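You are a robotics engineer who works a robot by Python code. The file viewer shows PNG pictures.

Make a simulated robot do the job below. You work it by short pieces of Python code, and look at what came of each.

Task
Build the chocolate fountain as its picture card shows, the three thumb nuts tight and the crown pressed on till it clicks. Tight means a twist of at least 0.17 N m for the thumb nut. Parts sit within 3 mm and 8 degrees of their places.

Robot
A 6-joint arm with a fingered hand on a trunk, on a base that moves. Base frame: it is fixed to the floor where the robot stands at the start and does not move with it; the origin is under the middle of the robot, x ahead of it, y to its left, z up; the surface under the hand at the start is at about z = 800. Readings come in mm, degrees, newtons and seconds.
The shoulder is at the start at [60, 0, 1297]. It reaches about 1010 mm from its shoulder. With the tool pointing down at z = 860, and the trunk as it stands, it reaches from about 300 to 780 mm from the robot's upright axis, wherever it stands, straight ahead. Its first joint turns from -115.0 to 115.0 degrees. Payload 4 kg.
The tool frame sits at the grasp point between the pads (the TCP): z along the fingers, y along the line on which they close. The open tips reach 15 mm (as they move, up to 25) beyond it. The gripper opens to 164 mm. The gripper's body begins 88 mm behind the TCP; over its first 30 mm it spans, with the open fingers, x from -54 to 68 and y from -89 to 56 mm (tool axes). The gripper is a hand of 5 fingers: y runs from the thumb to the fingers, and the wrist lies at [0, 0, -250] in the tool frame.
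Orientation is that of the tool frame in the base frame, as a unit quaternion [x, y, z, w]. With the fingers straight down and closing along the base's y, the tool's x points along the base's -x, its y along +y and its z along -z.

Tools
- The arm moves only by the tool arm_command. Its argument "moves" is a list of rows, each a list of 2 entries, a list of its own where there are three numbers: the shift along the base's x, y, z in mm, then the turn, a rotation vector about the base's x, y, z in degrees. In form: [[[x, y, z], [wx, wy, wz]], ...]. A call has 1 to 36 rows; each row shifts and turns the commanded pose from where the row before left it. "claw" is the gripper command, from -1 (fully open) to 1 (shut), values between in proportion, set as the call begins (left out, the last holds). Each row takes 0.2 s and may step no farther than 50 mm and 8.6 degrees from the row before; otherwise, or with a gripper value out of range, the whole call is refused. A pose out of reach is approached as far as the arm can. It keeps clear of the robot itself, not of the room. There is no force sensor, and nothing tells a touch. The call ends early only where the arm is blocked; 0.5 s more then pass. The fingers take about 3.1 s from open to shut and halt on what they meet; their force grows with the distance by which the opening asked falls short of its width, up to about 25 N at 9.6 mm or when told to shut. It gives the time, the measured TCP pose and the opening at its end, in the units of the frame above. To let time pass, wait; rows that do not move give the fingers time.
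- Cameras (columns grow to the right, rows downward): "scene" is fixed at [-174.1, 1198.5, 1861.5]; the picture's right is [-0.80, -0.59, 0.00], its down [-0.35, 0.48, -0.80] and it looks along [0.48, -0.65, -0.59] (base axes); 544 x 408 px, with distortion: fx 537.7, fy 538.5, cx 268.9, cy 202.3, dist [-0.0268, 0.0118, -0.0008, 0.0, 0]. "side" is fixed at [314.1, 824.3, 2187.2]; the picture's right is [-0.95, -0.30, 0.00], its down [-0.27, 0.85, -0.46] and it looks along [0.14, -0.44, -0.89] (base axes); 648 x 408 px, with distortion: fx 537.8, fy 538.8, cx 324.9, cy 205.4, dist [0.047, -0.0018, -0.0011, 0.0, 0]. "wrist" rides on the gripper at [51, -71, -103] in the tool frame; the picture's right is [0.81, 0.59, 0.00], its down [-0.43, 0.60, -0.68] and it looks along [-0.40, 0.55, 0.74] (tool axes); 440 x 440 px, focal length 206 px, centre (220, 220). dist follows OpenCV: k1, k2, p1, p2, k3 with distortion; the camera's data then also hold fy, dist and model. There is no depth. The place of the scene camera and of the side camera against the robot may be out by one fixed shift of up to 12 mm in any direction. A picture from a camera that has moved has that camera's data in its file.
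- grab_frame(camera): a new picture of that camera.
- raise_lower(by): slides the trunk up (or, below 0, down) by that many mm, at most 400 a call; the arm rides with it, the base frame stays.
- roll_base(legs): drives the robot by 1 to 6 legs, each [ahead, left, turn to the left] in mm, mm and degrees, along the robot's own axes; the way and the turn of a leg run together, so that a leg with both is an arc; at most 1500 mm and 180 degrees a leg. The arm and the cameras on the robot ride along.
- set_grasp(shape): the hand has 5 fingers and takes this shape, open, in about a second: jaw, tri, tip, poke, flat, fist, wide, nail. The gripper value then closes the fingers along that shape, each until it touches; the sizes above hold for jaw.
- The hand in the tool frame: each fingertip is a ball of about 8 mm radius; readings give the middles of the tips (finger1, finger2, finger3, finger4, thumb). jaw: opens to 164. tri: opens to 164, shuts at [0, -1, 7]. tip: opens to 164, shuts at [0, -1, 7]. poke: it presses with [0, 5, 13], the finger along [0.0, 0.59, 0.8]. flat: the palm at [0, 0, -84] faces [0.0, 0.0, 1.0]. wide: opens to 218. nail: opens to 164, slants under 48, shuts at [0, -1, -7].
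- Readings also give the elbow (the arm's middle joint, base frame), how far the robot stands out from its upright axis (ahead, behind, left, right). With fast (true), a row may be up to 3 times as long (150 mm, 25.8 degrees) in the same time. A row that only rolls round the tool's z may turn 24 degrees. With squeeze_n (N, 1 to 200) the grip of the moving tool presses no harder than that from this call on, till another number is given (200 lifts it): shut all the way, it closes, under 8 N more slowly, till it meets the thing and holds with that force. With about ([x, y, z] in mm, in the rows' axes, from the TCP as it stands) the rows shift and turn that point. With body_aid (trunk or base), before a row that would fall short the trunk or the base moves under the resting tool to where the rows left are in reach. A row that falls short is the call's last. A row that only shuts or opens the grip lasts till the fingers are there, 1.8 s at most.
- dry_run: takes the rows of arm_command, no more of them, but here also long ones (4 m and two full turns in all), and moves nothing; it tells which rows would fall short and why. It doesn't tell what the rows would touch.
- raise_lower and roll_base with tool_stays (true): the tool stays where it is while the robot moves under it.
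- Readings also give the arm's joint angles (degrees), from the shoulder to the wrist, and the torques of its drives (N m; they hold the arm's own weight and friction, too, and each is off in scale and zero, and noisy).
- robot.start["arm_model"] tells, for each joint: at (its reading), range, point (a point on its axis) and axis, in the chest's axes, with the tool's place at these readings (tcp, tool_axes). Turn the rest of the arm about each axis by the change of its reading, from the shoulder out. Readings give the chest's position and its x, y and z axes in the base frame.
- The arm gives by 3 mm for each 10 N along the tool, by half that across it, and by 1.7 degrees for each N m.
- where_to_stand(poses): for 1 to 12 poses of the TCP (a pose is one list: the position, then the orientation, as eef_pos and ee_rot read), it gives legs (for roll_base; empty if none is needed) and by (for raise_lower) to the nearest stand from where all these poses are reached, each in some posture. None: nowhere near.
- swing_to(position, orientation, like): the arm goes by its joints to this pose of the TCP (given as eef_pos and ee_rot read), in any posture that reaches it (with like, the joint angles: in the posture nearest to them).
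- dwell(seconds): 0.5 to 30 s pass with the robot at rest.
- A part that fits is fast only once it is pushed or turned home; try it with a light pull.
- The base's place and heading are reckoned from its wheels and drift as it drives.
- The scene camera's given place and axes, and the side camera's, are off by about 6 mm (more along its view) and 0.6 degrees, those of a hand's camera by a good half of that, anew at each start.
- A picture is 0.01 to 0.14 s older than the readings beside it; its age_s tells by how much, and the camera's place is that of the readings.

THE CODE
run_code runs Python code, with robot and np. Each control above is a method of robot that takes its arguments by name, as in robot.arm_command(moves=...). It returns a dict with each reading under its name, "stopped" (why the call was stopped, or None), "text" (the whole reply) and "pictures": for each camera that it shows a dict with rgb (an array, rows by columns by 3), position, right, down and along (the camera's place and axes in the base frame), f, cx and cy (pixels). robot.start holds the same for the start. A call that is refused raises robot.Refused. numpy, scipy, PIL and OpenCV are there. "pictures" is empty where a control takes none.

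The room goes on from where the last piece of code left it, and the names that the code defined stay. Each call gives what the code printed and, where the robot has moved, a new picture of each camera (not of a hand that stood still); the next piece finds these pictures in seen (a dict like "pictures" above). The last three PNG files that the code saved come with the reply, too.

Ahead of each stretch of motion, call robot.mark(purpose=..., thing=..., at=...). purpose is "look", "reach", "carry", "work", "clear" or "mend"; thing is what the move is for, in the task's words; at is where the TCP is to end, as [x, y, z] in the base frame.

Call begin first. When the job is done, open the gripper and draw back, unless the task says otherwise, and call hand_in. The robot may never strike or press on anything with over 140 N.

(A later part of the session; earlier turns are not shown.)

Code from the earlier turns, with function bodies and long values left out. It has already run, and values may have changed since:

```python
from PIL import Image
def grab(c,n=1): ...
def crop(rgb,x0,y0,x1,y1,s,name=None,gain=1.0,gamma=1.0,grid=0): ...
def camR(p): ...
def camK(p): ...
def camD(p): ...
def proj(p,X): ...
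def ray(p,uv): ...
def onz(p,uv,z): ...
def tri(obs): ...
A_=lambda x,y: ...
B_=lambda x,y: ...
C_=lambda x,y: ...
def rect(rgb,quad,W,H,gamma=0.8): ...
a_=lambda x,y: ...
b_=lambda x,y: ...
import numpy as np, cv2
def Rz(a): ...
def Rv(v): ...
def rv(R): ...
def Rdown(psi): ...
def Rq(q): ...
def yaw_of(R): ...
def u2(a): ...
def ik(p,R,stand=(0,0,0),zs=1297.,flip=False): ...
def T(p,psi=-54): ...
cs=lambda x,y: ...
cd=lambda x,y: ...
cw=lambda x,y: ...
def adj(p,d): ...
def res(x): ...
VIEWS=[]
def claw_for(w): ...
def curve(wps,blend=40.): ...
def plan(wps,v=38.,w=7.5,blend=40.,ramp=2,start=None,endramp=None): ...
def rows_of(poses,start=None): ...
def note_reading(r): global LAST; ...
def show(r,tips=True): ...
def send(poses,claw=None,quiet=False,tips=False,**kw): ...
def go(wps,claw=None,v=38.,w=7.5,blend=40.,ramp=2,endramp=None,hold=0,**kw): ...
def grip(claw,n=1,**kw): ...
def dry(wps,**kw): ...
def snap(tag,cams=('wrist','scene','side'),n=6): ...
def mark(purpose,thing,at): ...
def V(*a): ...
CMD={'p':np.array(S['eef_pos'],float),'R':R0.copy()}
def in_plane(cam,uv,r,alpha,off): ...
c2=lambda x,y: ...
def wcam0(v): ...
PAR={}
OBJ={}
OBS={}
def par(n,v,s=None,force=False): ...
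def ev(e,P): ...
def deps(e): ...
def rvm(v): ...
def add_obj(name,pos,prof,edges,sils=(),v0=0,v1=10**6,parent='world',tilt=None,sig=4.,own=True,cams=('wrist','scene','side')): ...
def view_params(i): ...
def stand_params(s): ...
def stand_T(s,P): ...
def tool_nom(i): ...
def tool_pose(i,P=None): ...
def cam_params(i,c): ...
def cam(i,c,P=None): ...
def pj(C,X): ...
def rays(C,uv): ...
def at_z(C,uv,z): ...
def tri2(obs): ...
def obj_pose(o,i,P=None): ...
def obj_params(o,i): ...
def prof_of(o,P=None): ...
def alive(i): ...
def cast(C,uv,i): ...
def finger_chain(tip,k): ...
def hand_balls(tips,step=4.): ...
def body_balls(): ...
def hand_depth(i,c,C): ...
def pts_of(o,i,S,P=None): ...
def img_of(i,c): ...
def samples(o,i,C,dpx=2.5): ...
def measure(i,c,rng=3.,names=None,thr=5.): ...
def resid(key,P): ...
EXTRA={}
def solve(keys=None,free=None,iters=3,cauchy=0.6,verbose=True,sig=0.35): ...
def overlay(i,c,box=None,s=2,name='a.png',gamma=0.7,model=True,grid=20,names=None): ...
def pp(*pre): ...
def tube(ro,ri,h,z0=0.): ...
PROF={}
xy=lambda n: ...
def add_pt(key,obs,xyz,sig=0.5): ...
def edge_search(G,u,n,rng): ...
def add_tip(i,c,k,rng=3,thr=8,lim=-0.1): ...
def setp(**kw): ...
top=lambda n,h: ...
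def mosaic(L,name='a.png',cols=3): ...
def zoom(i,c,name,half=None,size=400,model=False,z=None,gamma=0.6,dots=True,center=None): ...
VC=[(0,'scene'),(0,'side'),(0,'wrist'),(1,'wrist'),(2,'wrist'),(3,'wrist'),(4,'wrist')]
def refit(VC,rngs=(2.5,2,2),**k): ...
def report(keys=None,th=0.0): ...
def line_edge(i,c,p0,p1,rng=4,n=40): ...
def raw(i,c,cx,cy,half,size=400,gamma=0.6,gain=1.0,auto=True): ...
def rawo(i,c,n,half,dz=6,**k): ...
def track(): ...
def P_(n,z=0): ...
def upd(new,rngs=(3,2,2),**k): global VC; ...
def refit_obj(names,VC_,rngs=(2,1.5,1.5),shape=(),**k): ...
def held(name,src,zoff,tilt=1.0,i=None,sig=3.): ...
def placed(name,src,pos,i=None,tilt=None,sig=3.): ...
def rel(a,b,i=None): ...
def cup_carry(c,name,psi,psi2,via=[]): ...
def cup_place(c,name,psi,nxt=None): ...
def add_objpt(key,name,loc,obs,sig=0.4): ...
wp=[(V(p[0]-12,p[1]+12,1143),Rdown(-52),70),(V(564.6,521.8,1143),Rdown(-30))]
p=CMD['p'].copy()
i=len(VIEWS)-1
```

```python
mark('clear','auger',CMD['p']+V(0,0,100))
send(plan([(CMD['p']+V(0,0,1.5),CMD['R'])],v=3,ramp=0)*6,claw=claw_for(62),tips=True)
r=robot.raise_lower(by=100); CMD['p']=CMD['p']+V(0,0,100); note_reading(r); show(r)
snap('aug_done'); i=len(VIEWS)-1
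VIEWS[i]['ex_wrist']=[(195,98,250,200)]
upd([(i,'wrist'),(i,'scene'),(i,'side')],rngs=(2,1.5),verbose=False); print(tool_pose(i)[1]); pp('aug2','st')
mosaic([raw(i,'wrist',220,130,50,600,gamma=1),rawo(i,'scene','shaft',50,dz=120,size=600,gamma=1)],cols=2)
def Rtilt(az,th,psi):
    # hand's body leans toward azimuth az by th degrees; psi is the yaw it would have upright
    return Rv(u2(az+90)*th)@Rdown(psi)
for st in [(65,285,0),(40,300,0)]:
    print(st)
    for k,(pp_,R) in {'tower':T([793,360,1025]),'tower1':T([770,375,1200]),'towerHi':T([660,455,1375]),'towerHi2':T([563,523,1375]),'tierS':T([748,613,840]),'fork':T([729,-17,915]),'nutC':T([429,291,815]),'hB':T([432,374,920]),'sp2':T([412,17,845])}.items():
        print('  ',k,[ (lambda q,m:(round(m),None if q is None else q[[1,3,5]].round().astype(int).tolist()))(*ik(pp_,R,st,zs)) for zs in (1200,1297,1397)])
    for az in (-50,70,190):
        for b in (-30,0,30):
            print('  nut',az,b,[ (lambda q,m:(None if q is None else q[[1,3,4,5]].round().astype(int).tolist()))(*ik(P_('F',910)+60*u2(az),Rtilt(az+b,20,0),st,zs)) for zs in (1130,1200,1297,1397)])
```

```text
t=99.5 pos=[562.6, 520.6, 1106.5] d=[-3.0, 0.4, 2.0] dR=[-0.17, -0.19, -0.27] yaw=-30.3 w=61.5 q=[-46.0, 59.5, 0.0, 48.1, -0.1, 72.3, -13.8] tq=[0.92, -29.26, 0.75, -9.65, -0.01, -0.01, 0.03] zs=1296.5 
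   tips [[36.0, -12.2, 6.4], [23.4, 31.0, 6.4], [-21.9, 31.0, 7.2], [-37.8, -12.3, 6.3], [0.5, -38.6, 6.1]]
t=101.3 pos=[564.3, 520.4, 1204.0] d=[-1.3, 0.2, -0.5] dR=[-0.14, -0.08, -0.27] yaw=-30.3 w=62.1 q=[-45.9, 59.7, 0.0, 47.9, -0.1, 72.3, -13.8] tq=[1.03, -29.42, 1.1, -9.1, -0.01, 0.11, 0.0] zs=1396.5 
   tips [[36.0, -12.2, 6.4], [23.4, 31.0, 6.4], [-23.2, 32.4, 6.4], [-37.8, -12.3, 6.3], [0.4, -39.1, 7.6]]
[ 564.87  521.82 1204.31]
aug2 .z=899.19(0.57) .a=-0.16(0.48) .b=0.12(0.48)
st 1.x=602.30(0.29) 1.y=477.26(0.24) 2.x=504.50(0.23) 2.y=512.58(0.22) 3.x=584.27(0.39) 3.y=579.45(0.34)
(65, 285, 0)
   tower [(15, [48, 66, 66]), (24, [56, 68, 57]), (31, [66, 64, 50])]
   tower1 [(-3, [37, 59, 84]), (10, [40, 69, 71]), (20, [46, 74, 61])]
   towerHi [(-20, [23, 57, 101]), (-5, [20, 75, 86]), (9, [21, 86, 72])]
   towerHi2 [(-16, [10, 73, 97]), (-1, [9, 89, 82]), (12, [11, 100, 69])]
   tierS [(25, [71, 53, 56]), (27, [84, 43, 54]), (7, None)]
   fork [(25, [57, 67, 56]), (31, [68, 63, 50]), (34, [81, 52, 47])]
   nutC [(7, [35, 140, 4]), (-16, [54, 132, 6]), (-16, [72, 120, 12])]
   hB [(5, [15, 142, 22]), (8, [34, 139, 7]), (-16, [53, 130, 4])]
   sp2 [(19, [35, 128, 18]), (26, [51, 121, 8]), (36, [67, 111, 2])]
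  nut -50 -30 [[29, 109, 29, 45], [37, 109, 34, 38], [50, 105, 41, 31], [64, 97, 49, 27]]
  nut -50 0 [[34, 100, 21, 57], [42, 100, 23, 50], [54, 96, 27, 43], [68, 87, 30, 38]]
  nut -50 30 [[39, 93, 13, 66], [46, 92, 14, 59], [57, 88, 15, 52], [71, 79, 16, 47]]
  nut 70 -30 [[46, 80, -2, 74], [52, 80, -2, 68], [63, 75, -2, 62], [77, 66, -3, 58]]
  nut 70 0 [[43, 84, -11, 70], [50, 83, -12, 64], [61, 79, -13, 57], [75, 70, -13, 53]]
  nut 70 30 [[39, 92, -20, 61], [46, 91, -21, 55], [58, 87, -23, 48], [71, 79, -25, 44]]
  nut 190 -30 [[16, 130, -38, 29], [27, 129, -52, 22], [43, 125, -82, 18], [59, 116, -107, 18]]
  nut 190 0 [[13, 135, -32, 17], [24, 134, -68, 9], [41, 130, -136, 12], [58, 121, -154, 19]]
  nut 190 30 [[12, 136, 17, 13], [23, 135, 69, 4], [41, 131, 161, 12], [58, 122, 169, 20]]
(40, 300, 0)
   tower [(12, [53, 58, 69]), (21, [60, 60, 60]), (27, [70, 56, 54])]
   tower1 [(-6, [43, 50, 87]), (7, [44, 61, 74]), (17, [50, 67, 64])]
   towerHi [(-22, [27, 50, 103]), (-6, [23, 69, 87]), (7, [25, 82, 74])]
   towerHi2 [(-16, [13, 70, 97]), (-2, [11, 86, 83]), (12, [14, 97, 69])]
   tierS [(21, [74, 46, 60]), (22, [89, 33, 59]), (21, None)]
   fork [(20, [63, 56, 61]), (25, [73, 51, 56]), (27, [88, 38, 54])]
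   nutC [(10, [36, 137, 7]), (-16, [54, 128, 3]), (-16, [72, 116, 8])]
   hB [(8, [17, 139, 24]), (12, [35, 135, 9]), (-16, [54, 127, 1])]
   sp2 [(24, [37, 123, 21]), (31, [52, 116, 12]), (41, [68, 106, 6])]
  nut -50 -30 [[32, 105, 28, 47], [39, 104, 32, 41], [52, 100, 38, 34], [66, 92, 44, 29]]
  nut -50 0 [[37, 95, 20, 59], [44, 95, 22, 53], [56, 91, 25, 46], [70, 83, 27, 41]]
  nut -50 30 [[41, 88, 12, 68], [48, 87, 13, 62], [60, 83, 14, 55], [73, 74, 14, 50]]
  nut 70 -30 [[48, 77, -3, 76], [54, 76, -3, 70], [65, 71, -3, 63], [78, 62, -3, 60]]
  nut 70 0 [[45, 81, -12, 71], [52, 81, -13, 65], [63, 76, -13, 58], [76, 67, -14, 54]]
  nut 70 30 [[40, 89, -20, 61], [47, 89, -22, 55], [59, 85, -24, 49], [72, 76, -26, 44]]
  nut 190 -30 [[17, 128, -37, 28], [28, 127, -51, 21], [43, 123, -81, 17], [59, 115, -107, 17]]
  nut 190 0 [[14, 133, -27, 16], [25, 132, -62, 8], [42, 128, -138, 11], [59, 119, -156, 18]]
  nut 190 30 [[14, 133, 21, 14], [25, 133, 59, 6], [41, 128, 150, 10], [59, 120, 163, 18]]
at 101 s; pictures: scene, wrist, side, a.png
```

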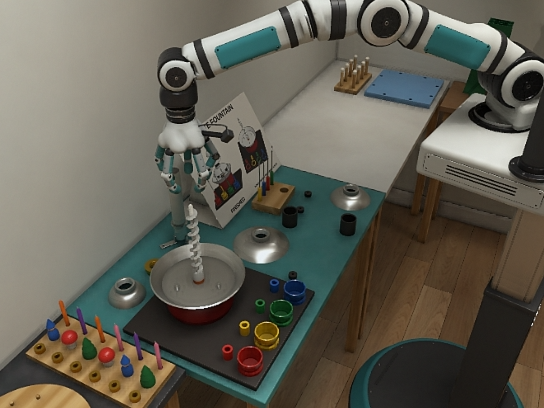

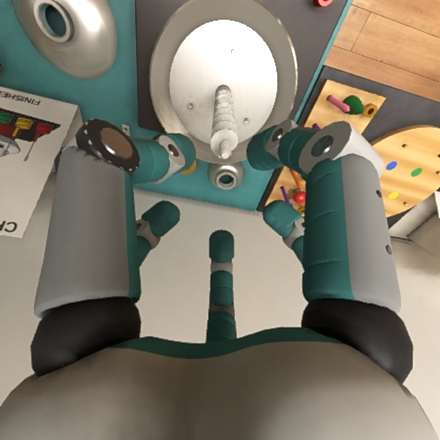

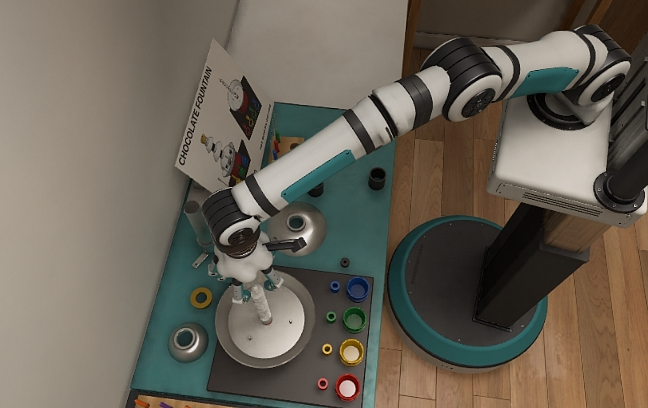

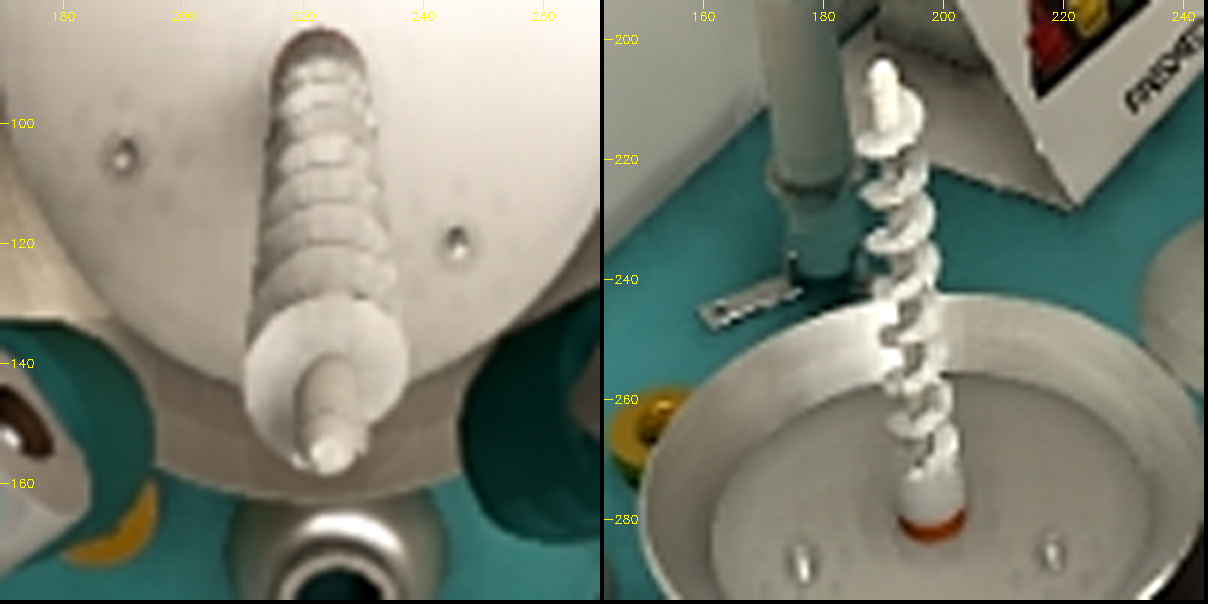

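```python
mark('reach','tower',[793,360,1025])
r=robot.roll_base(legs=[[62,287,0]],tool_stays=True)
print(r['text']); STAND_ID=1
for a,s_ in zip('xyc',(8,8,0.8)): par(f's1.{a}',0,s_)
note_reading(r); show(r)
snap('stand1'); i=len(VIEWS)-1
overlay(i,'wrist',(100,0,340,240),3.5,'a.png');
```

```text
t: 107.9
eef_pos: [563.3, 522.0, 1205.8]
ee_rot: [0.261, 0.965, -0.001, 0.0]
grip_width: 62.1
shape: jaw
fingertips: [[36.0, -12.2, 6.4], [23.4, 31.0, 6.4], [-23.2, 32.4, 6.4], [-37.8, -12.3, 6.3], [0.4, -39.1, 7.6]]
joint angles: [-27.9, 23.5, 0.0, 109.8, -0.2, 46.6, -31.8]
joint torques: [0.94, -19.13, 0.41, -8.0, 0.05, -0.03, -0.06]
elbow: [275.9, 371.2, 1707.8]
trunk travel left (down, up): [-926.0, 64.0]
robot x, y, heading: [63.0, 288.0, -0.1]
stands out: [576.0, 331.0, 312.0, 308.0]
chest position: [62.8, 292.4, 1397.2]
chest axes: [[1.0, -0.0031, -0.0013], [0.0031, 1.0, -0.0016], [0.0013, 0.0016, 1.0]]
t=107.9 pos=[563.3, 522.0, 1205.8] d=[-2.3, 1.8, 1.3] dR=[-0.11, 0.03, -0.27] yaw=-30.3 w=62.1 q=[-27.9, 23.5, 0.0, 109.8, -0.2, 46.6, -31.8] tq=[0.94, -19.13, 0.41, -8.0, 0.05, -0.03, -0.06] zs=1397.2 
   tips [[36.0, -12.2, 6.4], [23.4, 31.0, 6.4], [-23.2, 32.4, 6.4], [-37.8, -12.3, 6.3], [0.4, -39.1, 7.6]]
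at 108 s; pictures: scene, wrist, side, a.png
```

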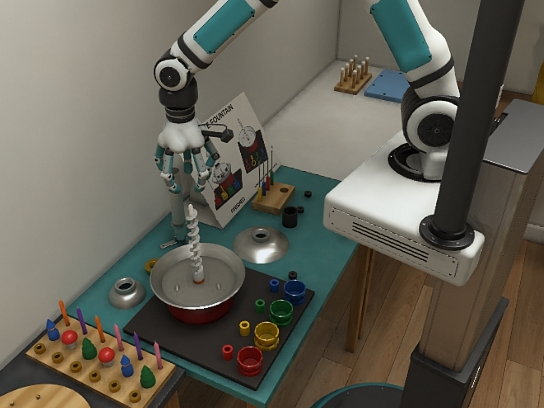

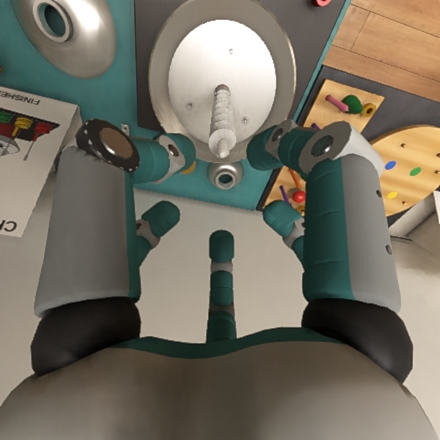

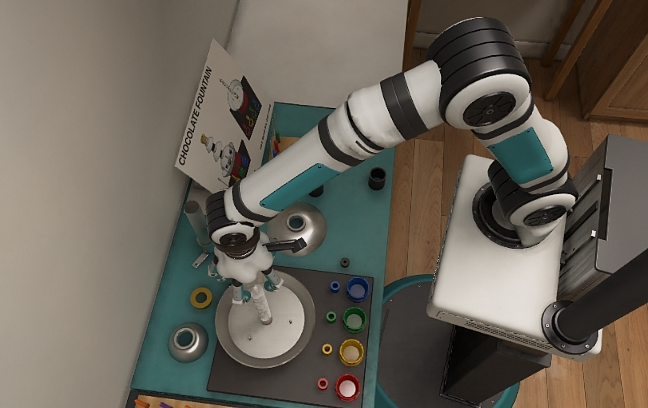

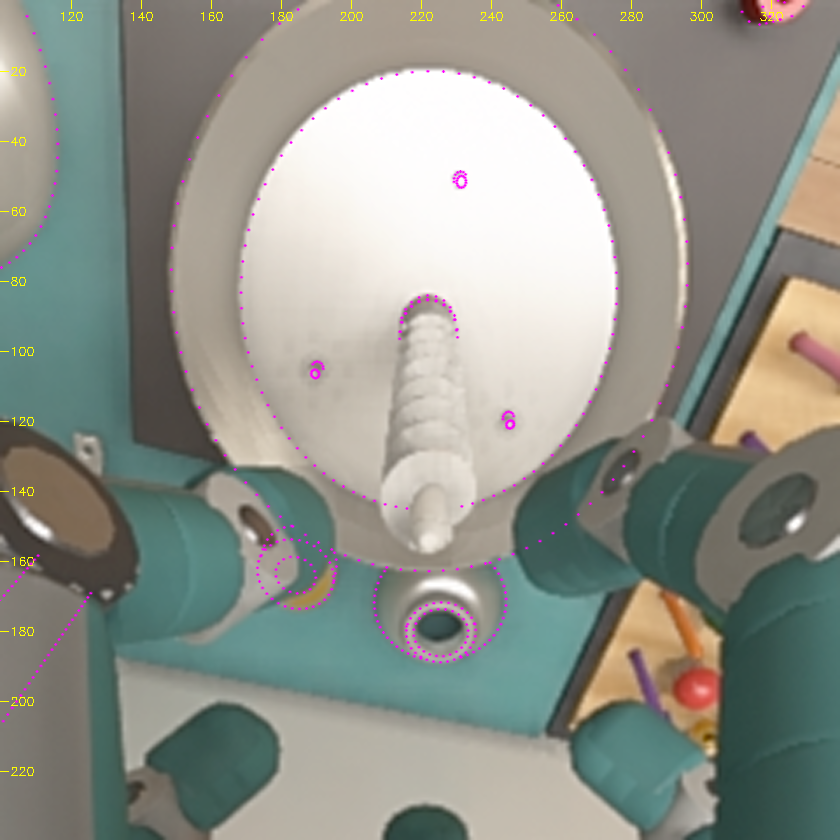

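```python
i=len(VIEWS)-1
VIEWS[i]['ex_wrist']=[(195,95,250,165)]
upd([(i,'wrist')],rngs=(2,1.5),verbose=False); pp('s1.','tower','Tow'); 
print([ (k,v['tag']) for k,v in enumerate(VIEWS)])
zt=PAR['zT']+2.5
for (vi,c,uv) in [(0,'side',B_(371,641)),(0,'side',B_(224,695)),(20,'wrist',(72,181.7)),(20,'wrist',(53,217.6)),(0,'scene',A_(277,487))]:
    X=at_z(cam(vi,c),uv,zt); d=X-P_('tower',zt); print(vi,c,X,np.linalg.norm(d).round(1),np.degrees(np.arctan2(d[1],d[0])).round(1))
for k in (1,2,3):
    d=P_(f'st{k}')-P_('F'); print(k,np.linalg.norm(d).round(2),np.degrees(np.arctan2(d[1],d[0])).round(2))
mosaic([rawo(25,'wrist','tower',45,dz=20,size=600,gamma=1),rawo(20,'wrist','tower',45,dz=20,size=600,gamma=1),rawo(0,'scene','tower',26,dz=20,size=600,gamma=1),rawo(0,'side','tower',30,dz=20,size=600,gamma=1)],cols=2)
```

```text
s1. x=0.06(0.85) y=0.90(0.60) c=0.08(0.13)
tower .x=796.48(0.27) .y=359.45(0.24)
Tow .ri=14.50(1.50) .ro=18.88(0.05) .h=249.87(0.23)
[(0, 'start'), (1, 'cupB_hover'), (2, 'cupB_down'), (3, 'cupB_grip'), (4, 'ringB_hover'), (5, 'ringB_down'), (6, 'ringB_open'), (7, 'cupG_hover'), (8, 'ringG_hover'), (9, 'ringG_open'), (10, 'cupY_hover'), (11, 'ringY_hover'), (12, 'ringY_open'), (13, 'cupR_hover'), (14, 'ringR_hover'), (15, 'ringR_open'), (16, 'seal_hover'), (17, 'seal_low'), (18, 'seal_grip'), (19, 'seal_lift'), (20, 'shaft_hover'), (21, 'shaft_near'), (22, 'shaft_on'), (23, 'seal_down'), (24, 'seal_done'), (25, 'aug_hover'), (26, 'aug_low'), (27, 'aug_grip'), (28, 'aug_up'), (29, 'aug_over'), (30, 'aug_near'), (31, 'aug_down'), (32, 'aug_done'), (33, 'stand1')]
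0 side [736.98 347.32 799.87] 60.7 -168.5
0 side [817.86 414.35 799.87] 58.9 68.7
20 wrist [739.18 347.5  799.87] 58.5 -168.2
20 wrist [837.52 312.57 799.87] 62.3 -48.8
0 scene [813.67 415.3  799.87] 58.4 72.9
1 60.09 -49.4
2 59.62 -170.05
3 60.38 69.59
at 108 s; pictures: a.png
```

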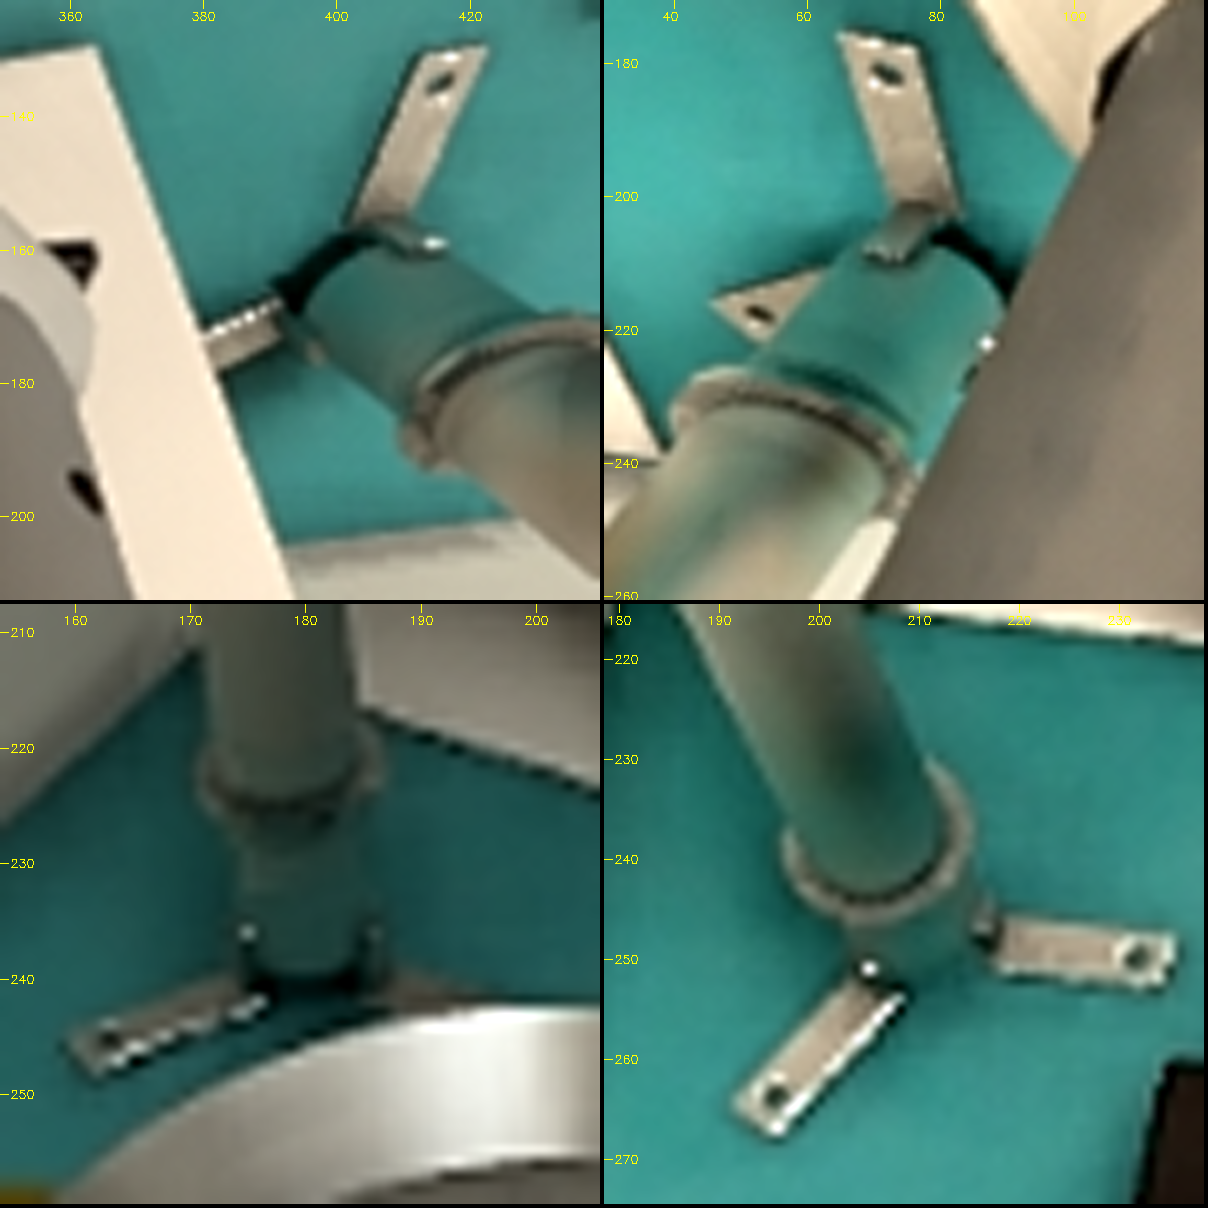

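```python
C2=cam(0,'side'); C1=cam(0,'scene')
for uv in (B_(0,1055),B_(100,700),B_(190,400)):
    X=at_z(C2,uv,797.3); print(X,(X-P_('tower',797.3))@u2(10))
for uv in (A_(0,622),A_(150,487),A_(300,352)):
    X=at_z(C1,uv,797.3); print(X,(X-P_('tower',797.3))@u2(10))
def W2B(p,s=None):
    Rs,ts=stand_T(STAND_ID if s is None else s,PAR); return Rs.T@(np.array(p,float)-ts)
pT=W2B(P_('tower')); print(pT)
wp=[(pT+V(-20,14,1185),Rdown(-44),80),(pT+V(0,0,1095),Rdown(-44))]
dry(wp)
```

```text
[854.39 677.93 797.3 ] 112.3288350492594
[897.96 442.04 797.3 ] 114.28177062423586
[936.24 208.03 797.3 ] 111.34199452005694
[866.97 632.32 797.3 ] 116.80592487498156
[893.08 470.99 797.3 ] 114.5011357279113
[923.56 283.14 797.3 ] 111.894221258952
[796.51 358.18   0.  ]
11 every row is in reach
fingertips at the last pose, as now bent (base frame): [[760.0, 378.0, 1090.0], [800.0, 399.0, 1089.0], [834.0, 368.0, 1089.0], [813.0, 327.0, 1090.0], [768.0, 333.0, 1089.0]]
at 108 s; pictures: scene, wrist, side
```

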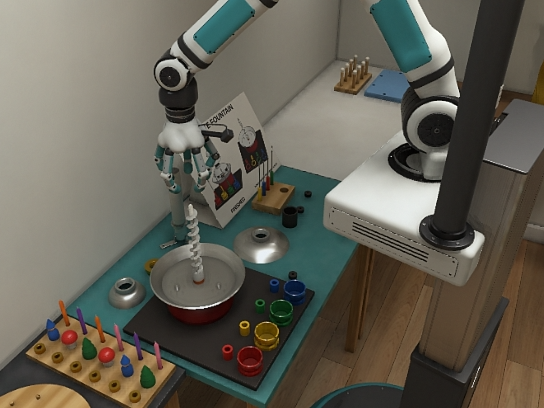

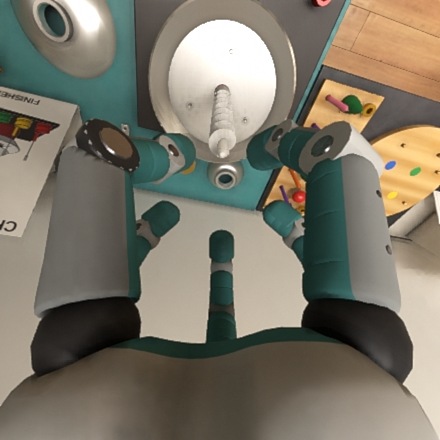

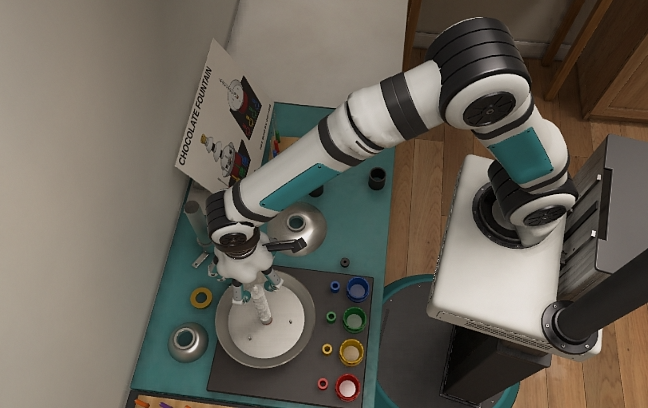

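```python
go(wp)
snap('tower_hover'); i=len(VIEWS)-1
setp(Tow_ri=(17,1),Tow_rc=(24.5,1.5),Tow_hc=(62,4),Tow_R=(60,0.3),Tow_t=(2.5,0.7),Tow_rh=(3.6,0.5))
PROF['tower']=[('Tow.ri',12),('Tow.ro',12),('Tow.ro',('Tow.hc',-4)),('Tow.rc',('Tow.hc',-4)),('Tow.rc','Tow.hc'),('Tow.ro','Tow.hc'),('Tow.ro','Tow.h'),('Tow.ri','Tow.h')]
OBJ['tower'].update(prof=PROF['tower'],edges=[6,7],sils=[5])
for k in list(OBS):
    if k[2]=='tower': del OBS[k]
upd([(i,'wrist'),(i,'scene'),(i,'side')],rngs=(3,2),verbose=False); refit(VC,(1.5,)); pp('s1.','tower','Tow'); print(tool_pose(i)[1])
mosaic([overlay(i,'wrist',(160,50,280,200),6,None),raw(i,'wrist',220,110,60,720,gamma=0.8)],cols=2)
```

```text
t=110.6 pos=[793.7, 361.0, 1096.1] d=[-2.8, 2.8, 1.1] dR=[0.04, 0.11, -0.41] yaw=-44.4 w=62.1 q=[-6.0, 58.4, 0.0, 66.8, 0.1, 54.7, -39.8] tq=[0.68, -28.74, 1.34, -8.67, -0.11, -0.09, 0.06] zs=1397.0 
n 29976 median|r| 0.13 max step St.h 1.52
s1. x=0.68(0.48) y=0.62(0.45) c=0.13(0.08)
tower .x=796.57(0.26) .y=359.29(0.24)
Tow .ri=17.00(1.00) .ro=18.80(0.04) .h=249.55(0.22) .rc=24.50(1.50) .hc=62.00(4.00) .R=60.00(-1.00) .t=2.50(-1.00) .rh=3.60(-1.00)
[ 795.28  362.   1097.02]
at 111 s; pictures: scene, wrist, side, a.png
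```

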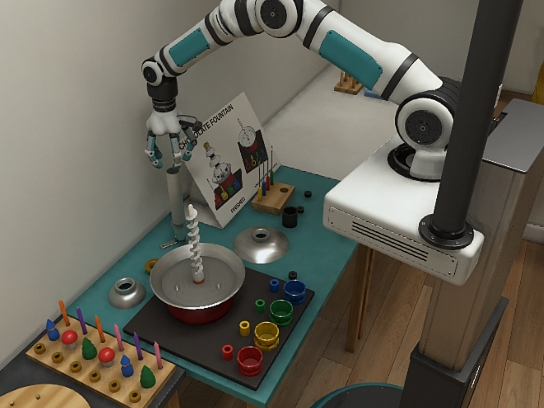

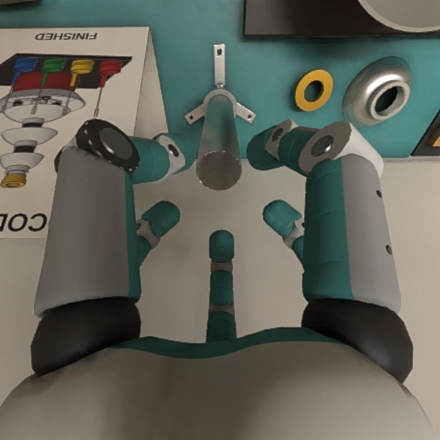

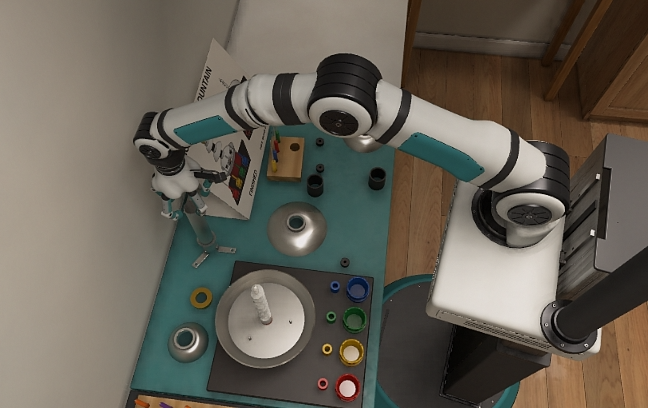

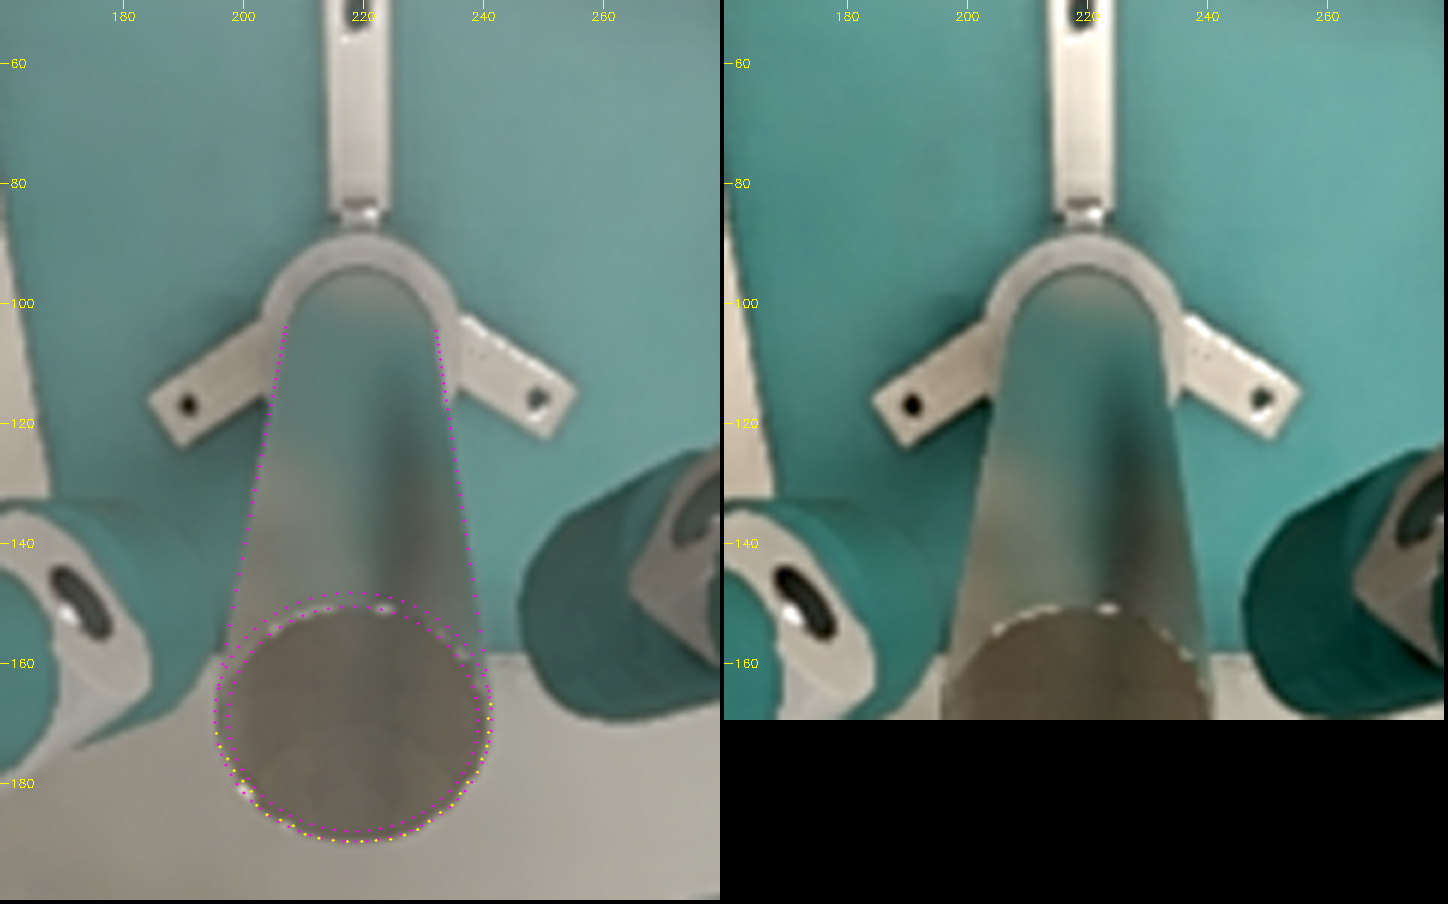

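```python
src=r'''
FEETM={}
def feet_pts(name,i,L,P):
    R,p=obj_pose(OBJ[name],i,P); out=np.zeros((len(L),3)); k,ty,s=L[:,0],L[:,1],L[:,2]
    x=np.where(ty==3,P['Tow.R']+P['Tow.rh']*np.cos(s),np.where(ty==2,P['Tow.re'],32+(P['Tow.re']-33)*s))
    y=np.where(ty==3,P['Tow.rh']*np.sin(s),np.where(ty==2,P['Tow.w']*(2*s-1)*0.8,np.where(ty==0,1,-1)*P['Tow.w']))
    a=np.radians(P[name+'.c']+120*k); return np.c_[x*np.cos(a)-y*np.sin(a),x*np.sin(a)+y*np.cos(a),0*x+P['Tow.t']]@R.T+p
def add_feet(name,i,c,rng=2.,thr=6,holes=True,sig=0.35,feet=(0,1,2)):
    n1=10 if c=='wrist' else 6
    L=[(k,ty,s) for k in feet for ty in (0,1) for s in np.linspace(0,1,n1)]+[(k,2,s) for k in feet for s in np.linspace(0,1,4 if c=='wrist' else 2)]
    if holes and c=='wrist': L+=[(k,3,s) for k in feet for s in np.linspace(0,2*np.pi,8,endpoint=False)]
    L=np.array(L,float); C=cam(i,c); X=feet_pts(name,i,L,PAR); u=pj(C,X); t=pj(C,feet_pts(name,i,L+[0,0,0.01],PAR))-u; n=np.c_[t[:,1],-t[:,0]]/np.linalg.norm(t,axis=1,keepdims=True)
    ok=(u[:,0]>4)&(u[:,0]<C['W']-5)&(u[:,1]>4)&(u[:,1]<C['H']-5); L,X,u,n=L[ok],X[ok],u[ok],n[ok]
    d=np.linalg.norm(X-C['o'],axis=1); Z=hand_depth(i,c,C); ui=u.round().astype(int); ok=Z[ui[:,1],ui[:,0]]>d
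    for a in ((2,0),(-2,0),(0,2),(0,-2)): ok&=cast(C,u+a,i)[0]>d-6
    L,u,n=L[ok],u[ok],n[ok]; key=('feet',name,i,c); EXTRA.pop(key,None); FEETM[key]=np.zeros((0,2))
    if len(L)<3: return
    off,st=edge_search(img_of(i,c),u,n,rng); ok=st>thr; L,m,n=L[ok],(u+off[:,None]*n)[ok],n[ok]; FEETM[key]=m
    if len(L)<3: return
    def fn(P): return np.sum((pj(cam(i,c,P),feet_pts(name,i,L,P))-m)*n,1)/sig*0.6
    EXTRA[key]=(list(dict.fromkeys(cam_params(i,c)+obj_params(OBJ[name],i)+[name+'.c','Tow.R','Tow.rh','Tow.re','Tow.w','Tow.t'])),fn)
def feet_overlay(name,i,c,box,s):
    a=overlay(i,c,box,s,None); f=lambda u:tuple(np.round(((np.array(u)-box[:2]+0.5)*s-0.5)*16).astype(int).tolist())
    L=np.array([(k,ty,s_) for k in range(3) for ty in (0,1,2) for s_ in np.linspace(0,1,12)]+[(k,3,s_) for k in range(3) for s_ in np.linspace(0,6.28,12)],float)
    for q in pj(cam(i,c),feet_pts(name,i,L,PAR)): cv2.circle(a,f(q),12,(255,0,0),-1,cv2.LINE_AA,4)
    for q in FEETM.get(('feet',name,i,c),[]): cv2.circle(a,f(q),14,(0,255,0),-1,cv2.LINE_AA,4)
    return a
def resync(i=None):
    i=len(VIEWS)-1 if i is None else i
    Rt,pt=tool_pose(i); Rs,ts=stand_T(STAND_ID,PAR); CMD['p']=Rs.T@(pt-ts)
def W2B(p,s=None):
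    Rs,ts=stand_T(STAND_ID if s is None else s,PAR); return Rs.T@(np.array(p,float)-ts)
'''
open('ba3.py','w').write(src); exec(src)
setp(Tow_re=(68,2),Tow_w=(8,1),Tow_rh=(3.2,0.6),Tow_t=(3,0.5),Tow_R=(60,0.2),tower_c=(-169,2),Tow_rc=(26,1.5),Tow_hc=(62,4),Tow_rt=(17.6,0.6),Tow_ri=(16.8,0),Tow_h=(250,2))
PROF['tower']=[('Tow.ri',12),('Tow.ro',12),('Tow.ro',('Tow.hc',-4)),('Tow.rc',('Tow.hc',-4)),('Tow.rc','Tow.hc'),('Tow.ro','Tow.hc'),('Tow.ro',('Tow.h',-3)),('Tow.rt','Tow.h'),('Tow.ri','Tow.h')]
OBJ['tower'].update(prof=PROF['tower'],edges=[4,5,6,7],sils=[5])
for k in list(OBS):
    if k[2]=='tower': del OBS[k]
i=len(VIEWS)-1
for rng in (3,2,1.5):
    for vi,c in [(i,'wrist'),(0,'side'),(20,'wrist'),(25,'wrist'),(32,'wrist')][:4]:
        if vi!=25: add_feet('tower',vi,c,rng)
    for vi,c in [(i,'wrist'),(0,'side'),(0,'scene'),(20,'wrist'),(25,'wrist'),(29,'wrist'),(31,'wrist')]: measure(vi,c,rng,names=['tower'])
    solve([k for k in OBS if k[2]=='tower' or k[0]==i],free=lambda n:n.split('.')[0] in('tower','Tow',f'v{i}'),verbose=False)
pp('tower','Tow'); print(tool_pose(i)[1], yaw_of(tool_pose(i)[0]))
mosaic([feet_overlay('tower',i,'wrist',(170,35,270,200),6),feet_overlay('tower',0,'side',(175,190,245,280),8)],cols=2)
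```

```text
tower .x=796.61(0.11) .y=359.15(0.09) .c=-169.46(0.11)
Tow .ri=16.80(1.00) .ro=18.63(0.07) .h=250.91(0.23) .rc=25.43(0.19) .hc=64.21(0.26) .R=60.05(0.15) .t=3.90(0.22) .rh=3.10(0.15) .re=69.15(0.22) .w=8.07(0.10) .rt=17.08(0.20)
[ 794.61  361.53 1096.39] -44.34537714546993
at 111 s; pictures: a.png
```

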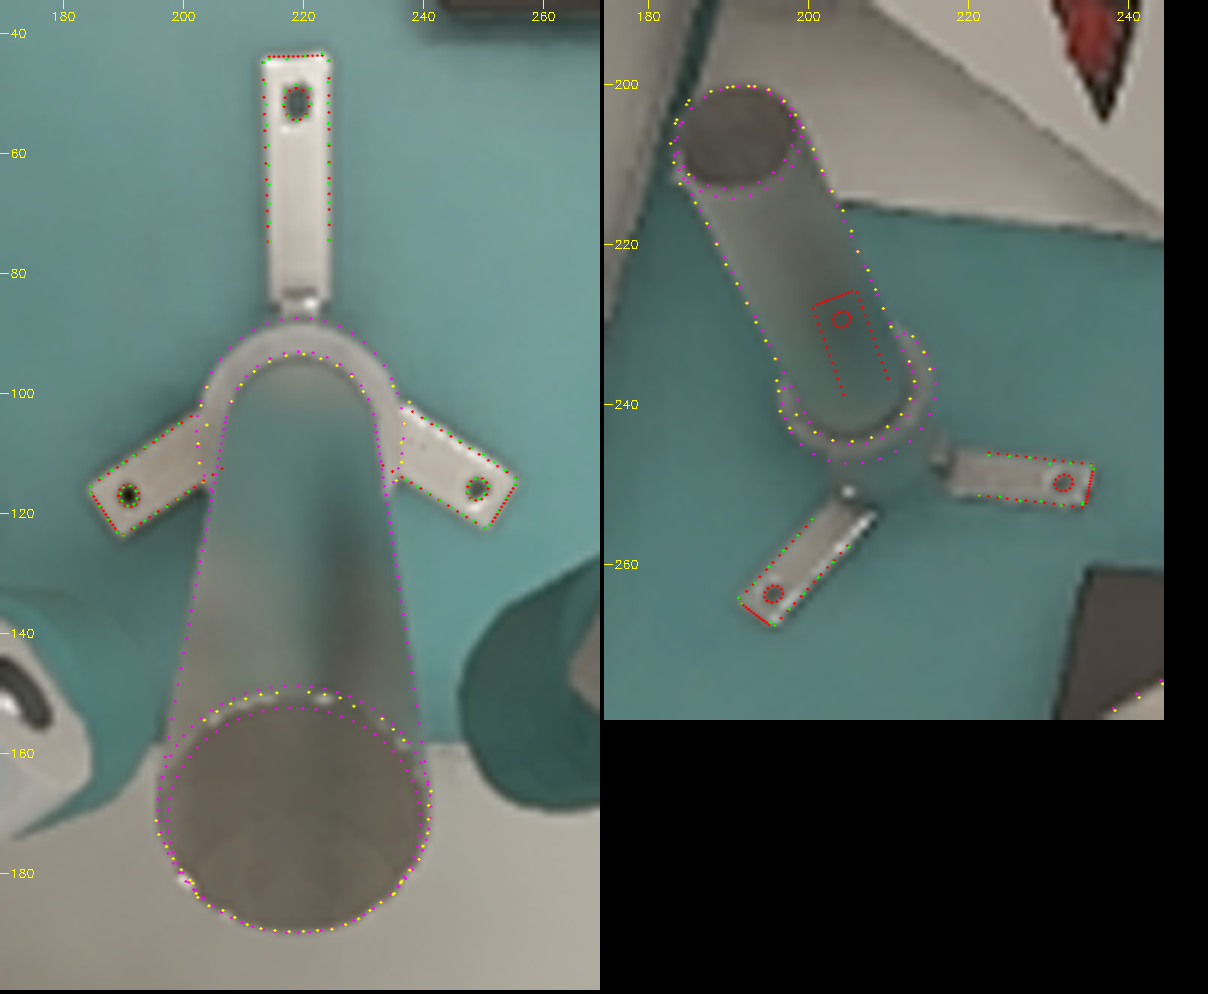

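```python
resync()
pT=W2B(P_('tower'))
go([(pT+V(0,0,1070),Rdown(-44),10),(pT+V(0,0,997),Rdown(-44))],v=22,ramp=1)
grip(1,squeeze_n=15)
snap('tower_grip',cams=('wrist',))
mark('carry','tower',W2B([563.3,523,1090]))
wp=[(pT+V(0,0,1110),Rdown(-44),50),(W2B([690,434,1348]),Rdown(-44.2),60),(W2B([563.3,523,1348]),Rdown(-44.5))]
dry(wp,v=32,ramp=3)
i=len(VIEWS)-1
VIEWS[i]['skip_wrist']=()
upd([(i,'wrist')],rngs=(2,1.5),verbose=False); add_feet('tower',i,'wrist',2); solve([k for k in OBS if k[0]==i],free=lambda n:n.split('.')[0] in(f'v{i}',),verbose=False); print(tool_pose(i)[1])
Image.fromarray(feet_overlay('tower',i,'wrist',(150,30,290,300),3.5)).save('a.png')
```

```text
t=112.2 pos=[796.1, 357.3, 996.2] d=[0.0, -0.7, -0.8] dR=[0.04, 0.11, -0.41] yaw=-44.4 w=62.1 q=[-5.8, 69.7, 0.0, 61.2, 0.1, 48.9, -40.0] tq=[0.92, -29.29, 0.79, -7.95, -0.01, -0.03, 0.03] zs=1397.0 
t=113.9 pos=[796.2, 357.3, 996.6] d=[0.1, -0.7, -0.4] dR=[0.04, 0.11, -0.41] yaw=-44.4 w=33.6 q=[-5.8, 69.6, 0.0, 61.3, 0.1, 48.9, -40.0] tq=[0.96, -28.09, 0.52, -7.94, -0.05, 0.12, 0.01] zs=1397.0 
   tips [[23.9, -8.4, 6.9], [15.4, 19.7, 7.0], [-15.2, 20.2, 5.9], [-22.1, -7.1, 7.2], [-0.3, -24.2, 6.2]]
20 every row is in reach
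fingertips at the last pose, as now bent (base frame): [[541.0, 535.0, 1340.0], [567.0, 548.0, 1340.0], [589.0, 527.0, 1341.0], [575.0, 503.0, 1340.0], [547.0, 506.0, 1341.0]]
[797.07 359.07 996.61]
at 114 s; pictures: scene, wrist, side, a.png
```

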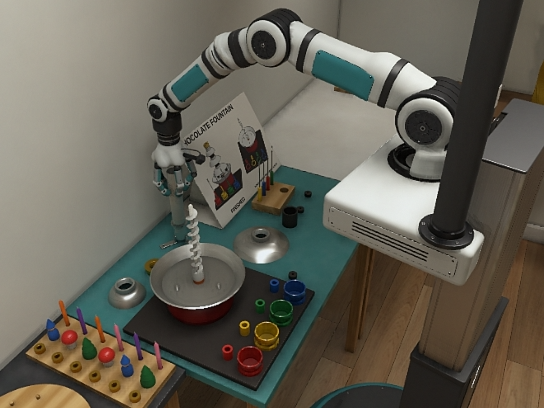

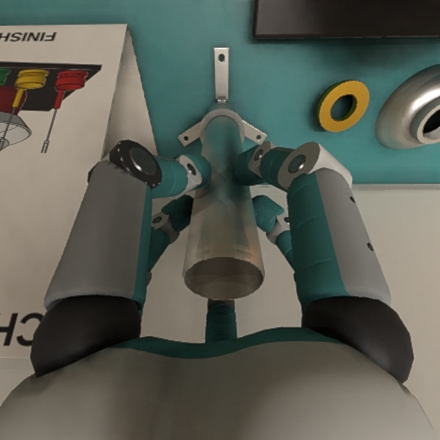

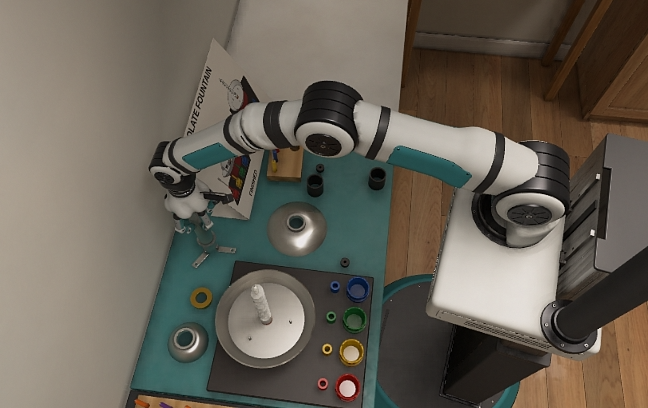

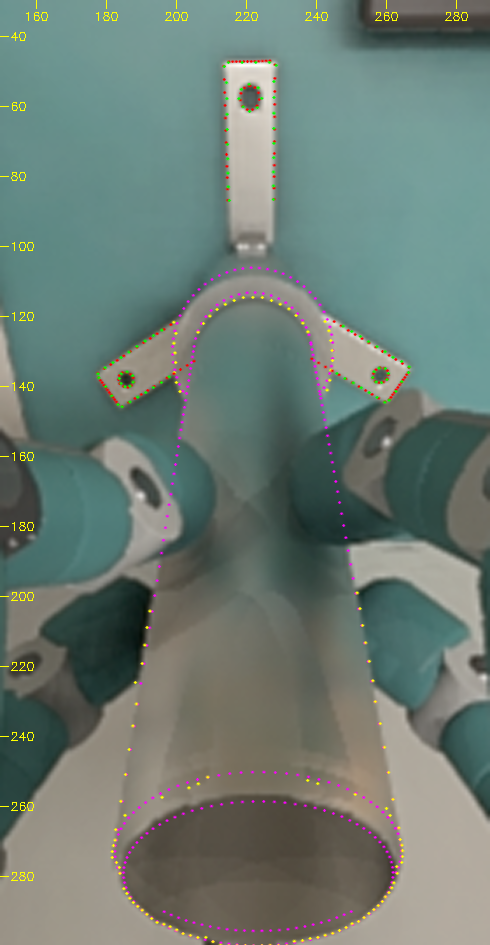

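```python
go(wp,v=32,ramp=3,tips=True)
snap('tower_over'); i=len(VIEWS)-1
held('tower_held','tower',-199.3,tilt=1.0,sig=4); par('tower_held.c',-169.46+44.3,1.,force=True)
def fit_tower(name,i,rngs=(3,2,1.5),cs=('wrist','scene','side')):
    for rng in rngs:
        for c in cs:
            measure(i,c,rng if c=='wrist' else rng*0.6); add_feet(name,i,c,rng if c=='wrist' else rng*0.6,thr=5)
        solve([k for k in OBS if k[0]==i],free=lambda n:n.split('.')[0] in(name,f'v{i}'),verbose=False)
    R,p=obj_pose(OBJ[name],i); e=R@u2(PAR[name+'.c'])
    print('bottom',p-P_('F'),'tilt',np.degrees(R[:2,2]),'yaw',np.degrees(np.arctan2(e[1],e[0])).round(2),'tcp',tool_pose(i)[1]-P_('F')); pp(name)
    return R,p,np.degrees(np.arctan2(e[1],e[0]))
fit_tower('tower_held',i)
C1,C2,C3=cam(i,'scene'),cam(i,'side'),cam(32,'wrist')
print('auger tip',tri2([(cam(32,'scene'),(189.8,204.3)),(C3,(224.0,155.3)),(cam(33,'wrist'),(221.8,154.3))]))
mosaic([feet_overlay('tower_held',i,'wrist',(150,30,290,170),4),feet_overlay('tower_held',i,'scene',(150,150,230,230),7),feet_overlay('tower_held',i,'side',(215,240,305,330),6.2)],cols=2)
```

```text
t=118.6 pos=[563.7, 523.2, 1348.5] d=[0.6, 0.8, 0.5] dR=[-0.24, -0.27, -0.27] yaw=-44.8 w=34.3 q=[-27.9, 12.5, 0.0, 102.3, -0.2, 65.0, -17.3] tq=[0.44, -17.96, 0.72, -9.67, 0.0, 0.06, 0.0] zs=1398.0 
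   tips [[23.2, -8.3, 6.2], [15.2, 18.8, 5.8], [-13.9, 19.3, 5.4], [-21.3, -7.1, 5.9], [0.0, -23.4, 6.2]]
bottom [   2.6    -1.03 1149.66] tilt [-0.63  0.49] yaw -169.63 tcp [   1.71    0.51 1347.73]
tower_held .x=1.06(0.11) .y=-0.61(0.11) .z=-198.07(0.13) .a=0.05(0.05) .b=-0.60(0.04) .c=-124.82(0.09)
auger tip (array([ 563.45,  523.17, 1129.55]), [[-0.2, -0.1], [-0.1, -0.1], [0.0, 0.0]])
at 119 s; pictures: scene, wrist, side, a.png
```

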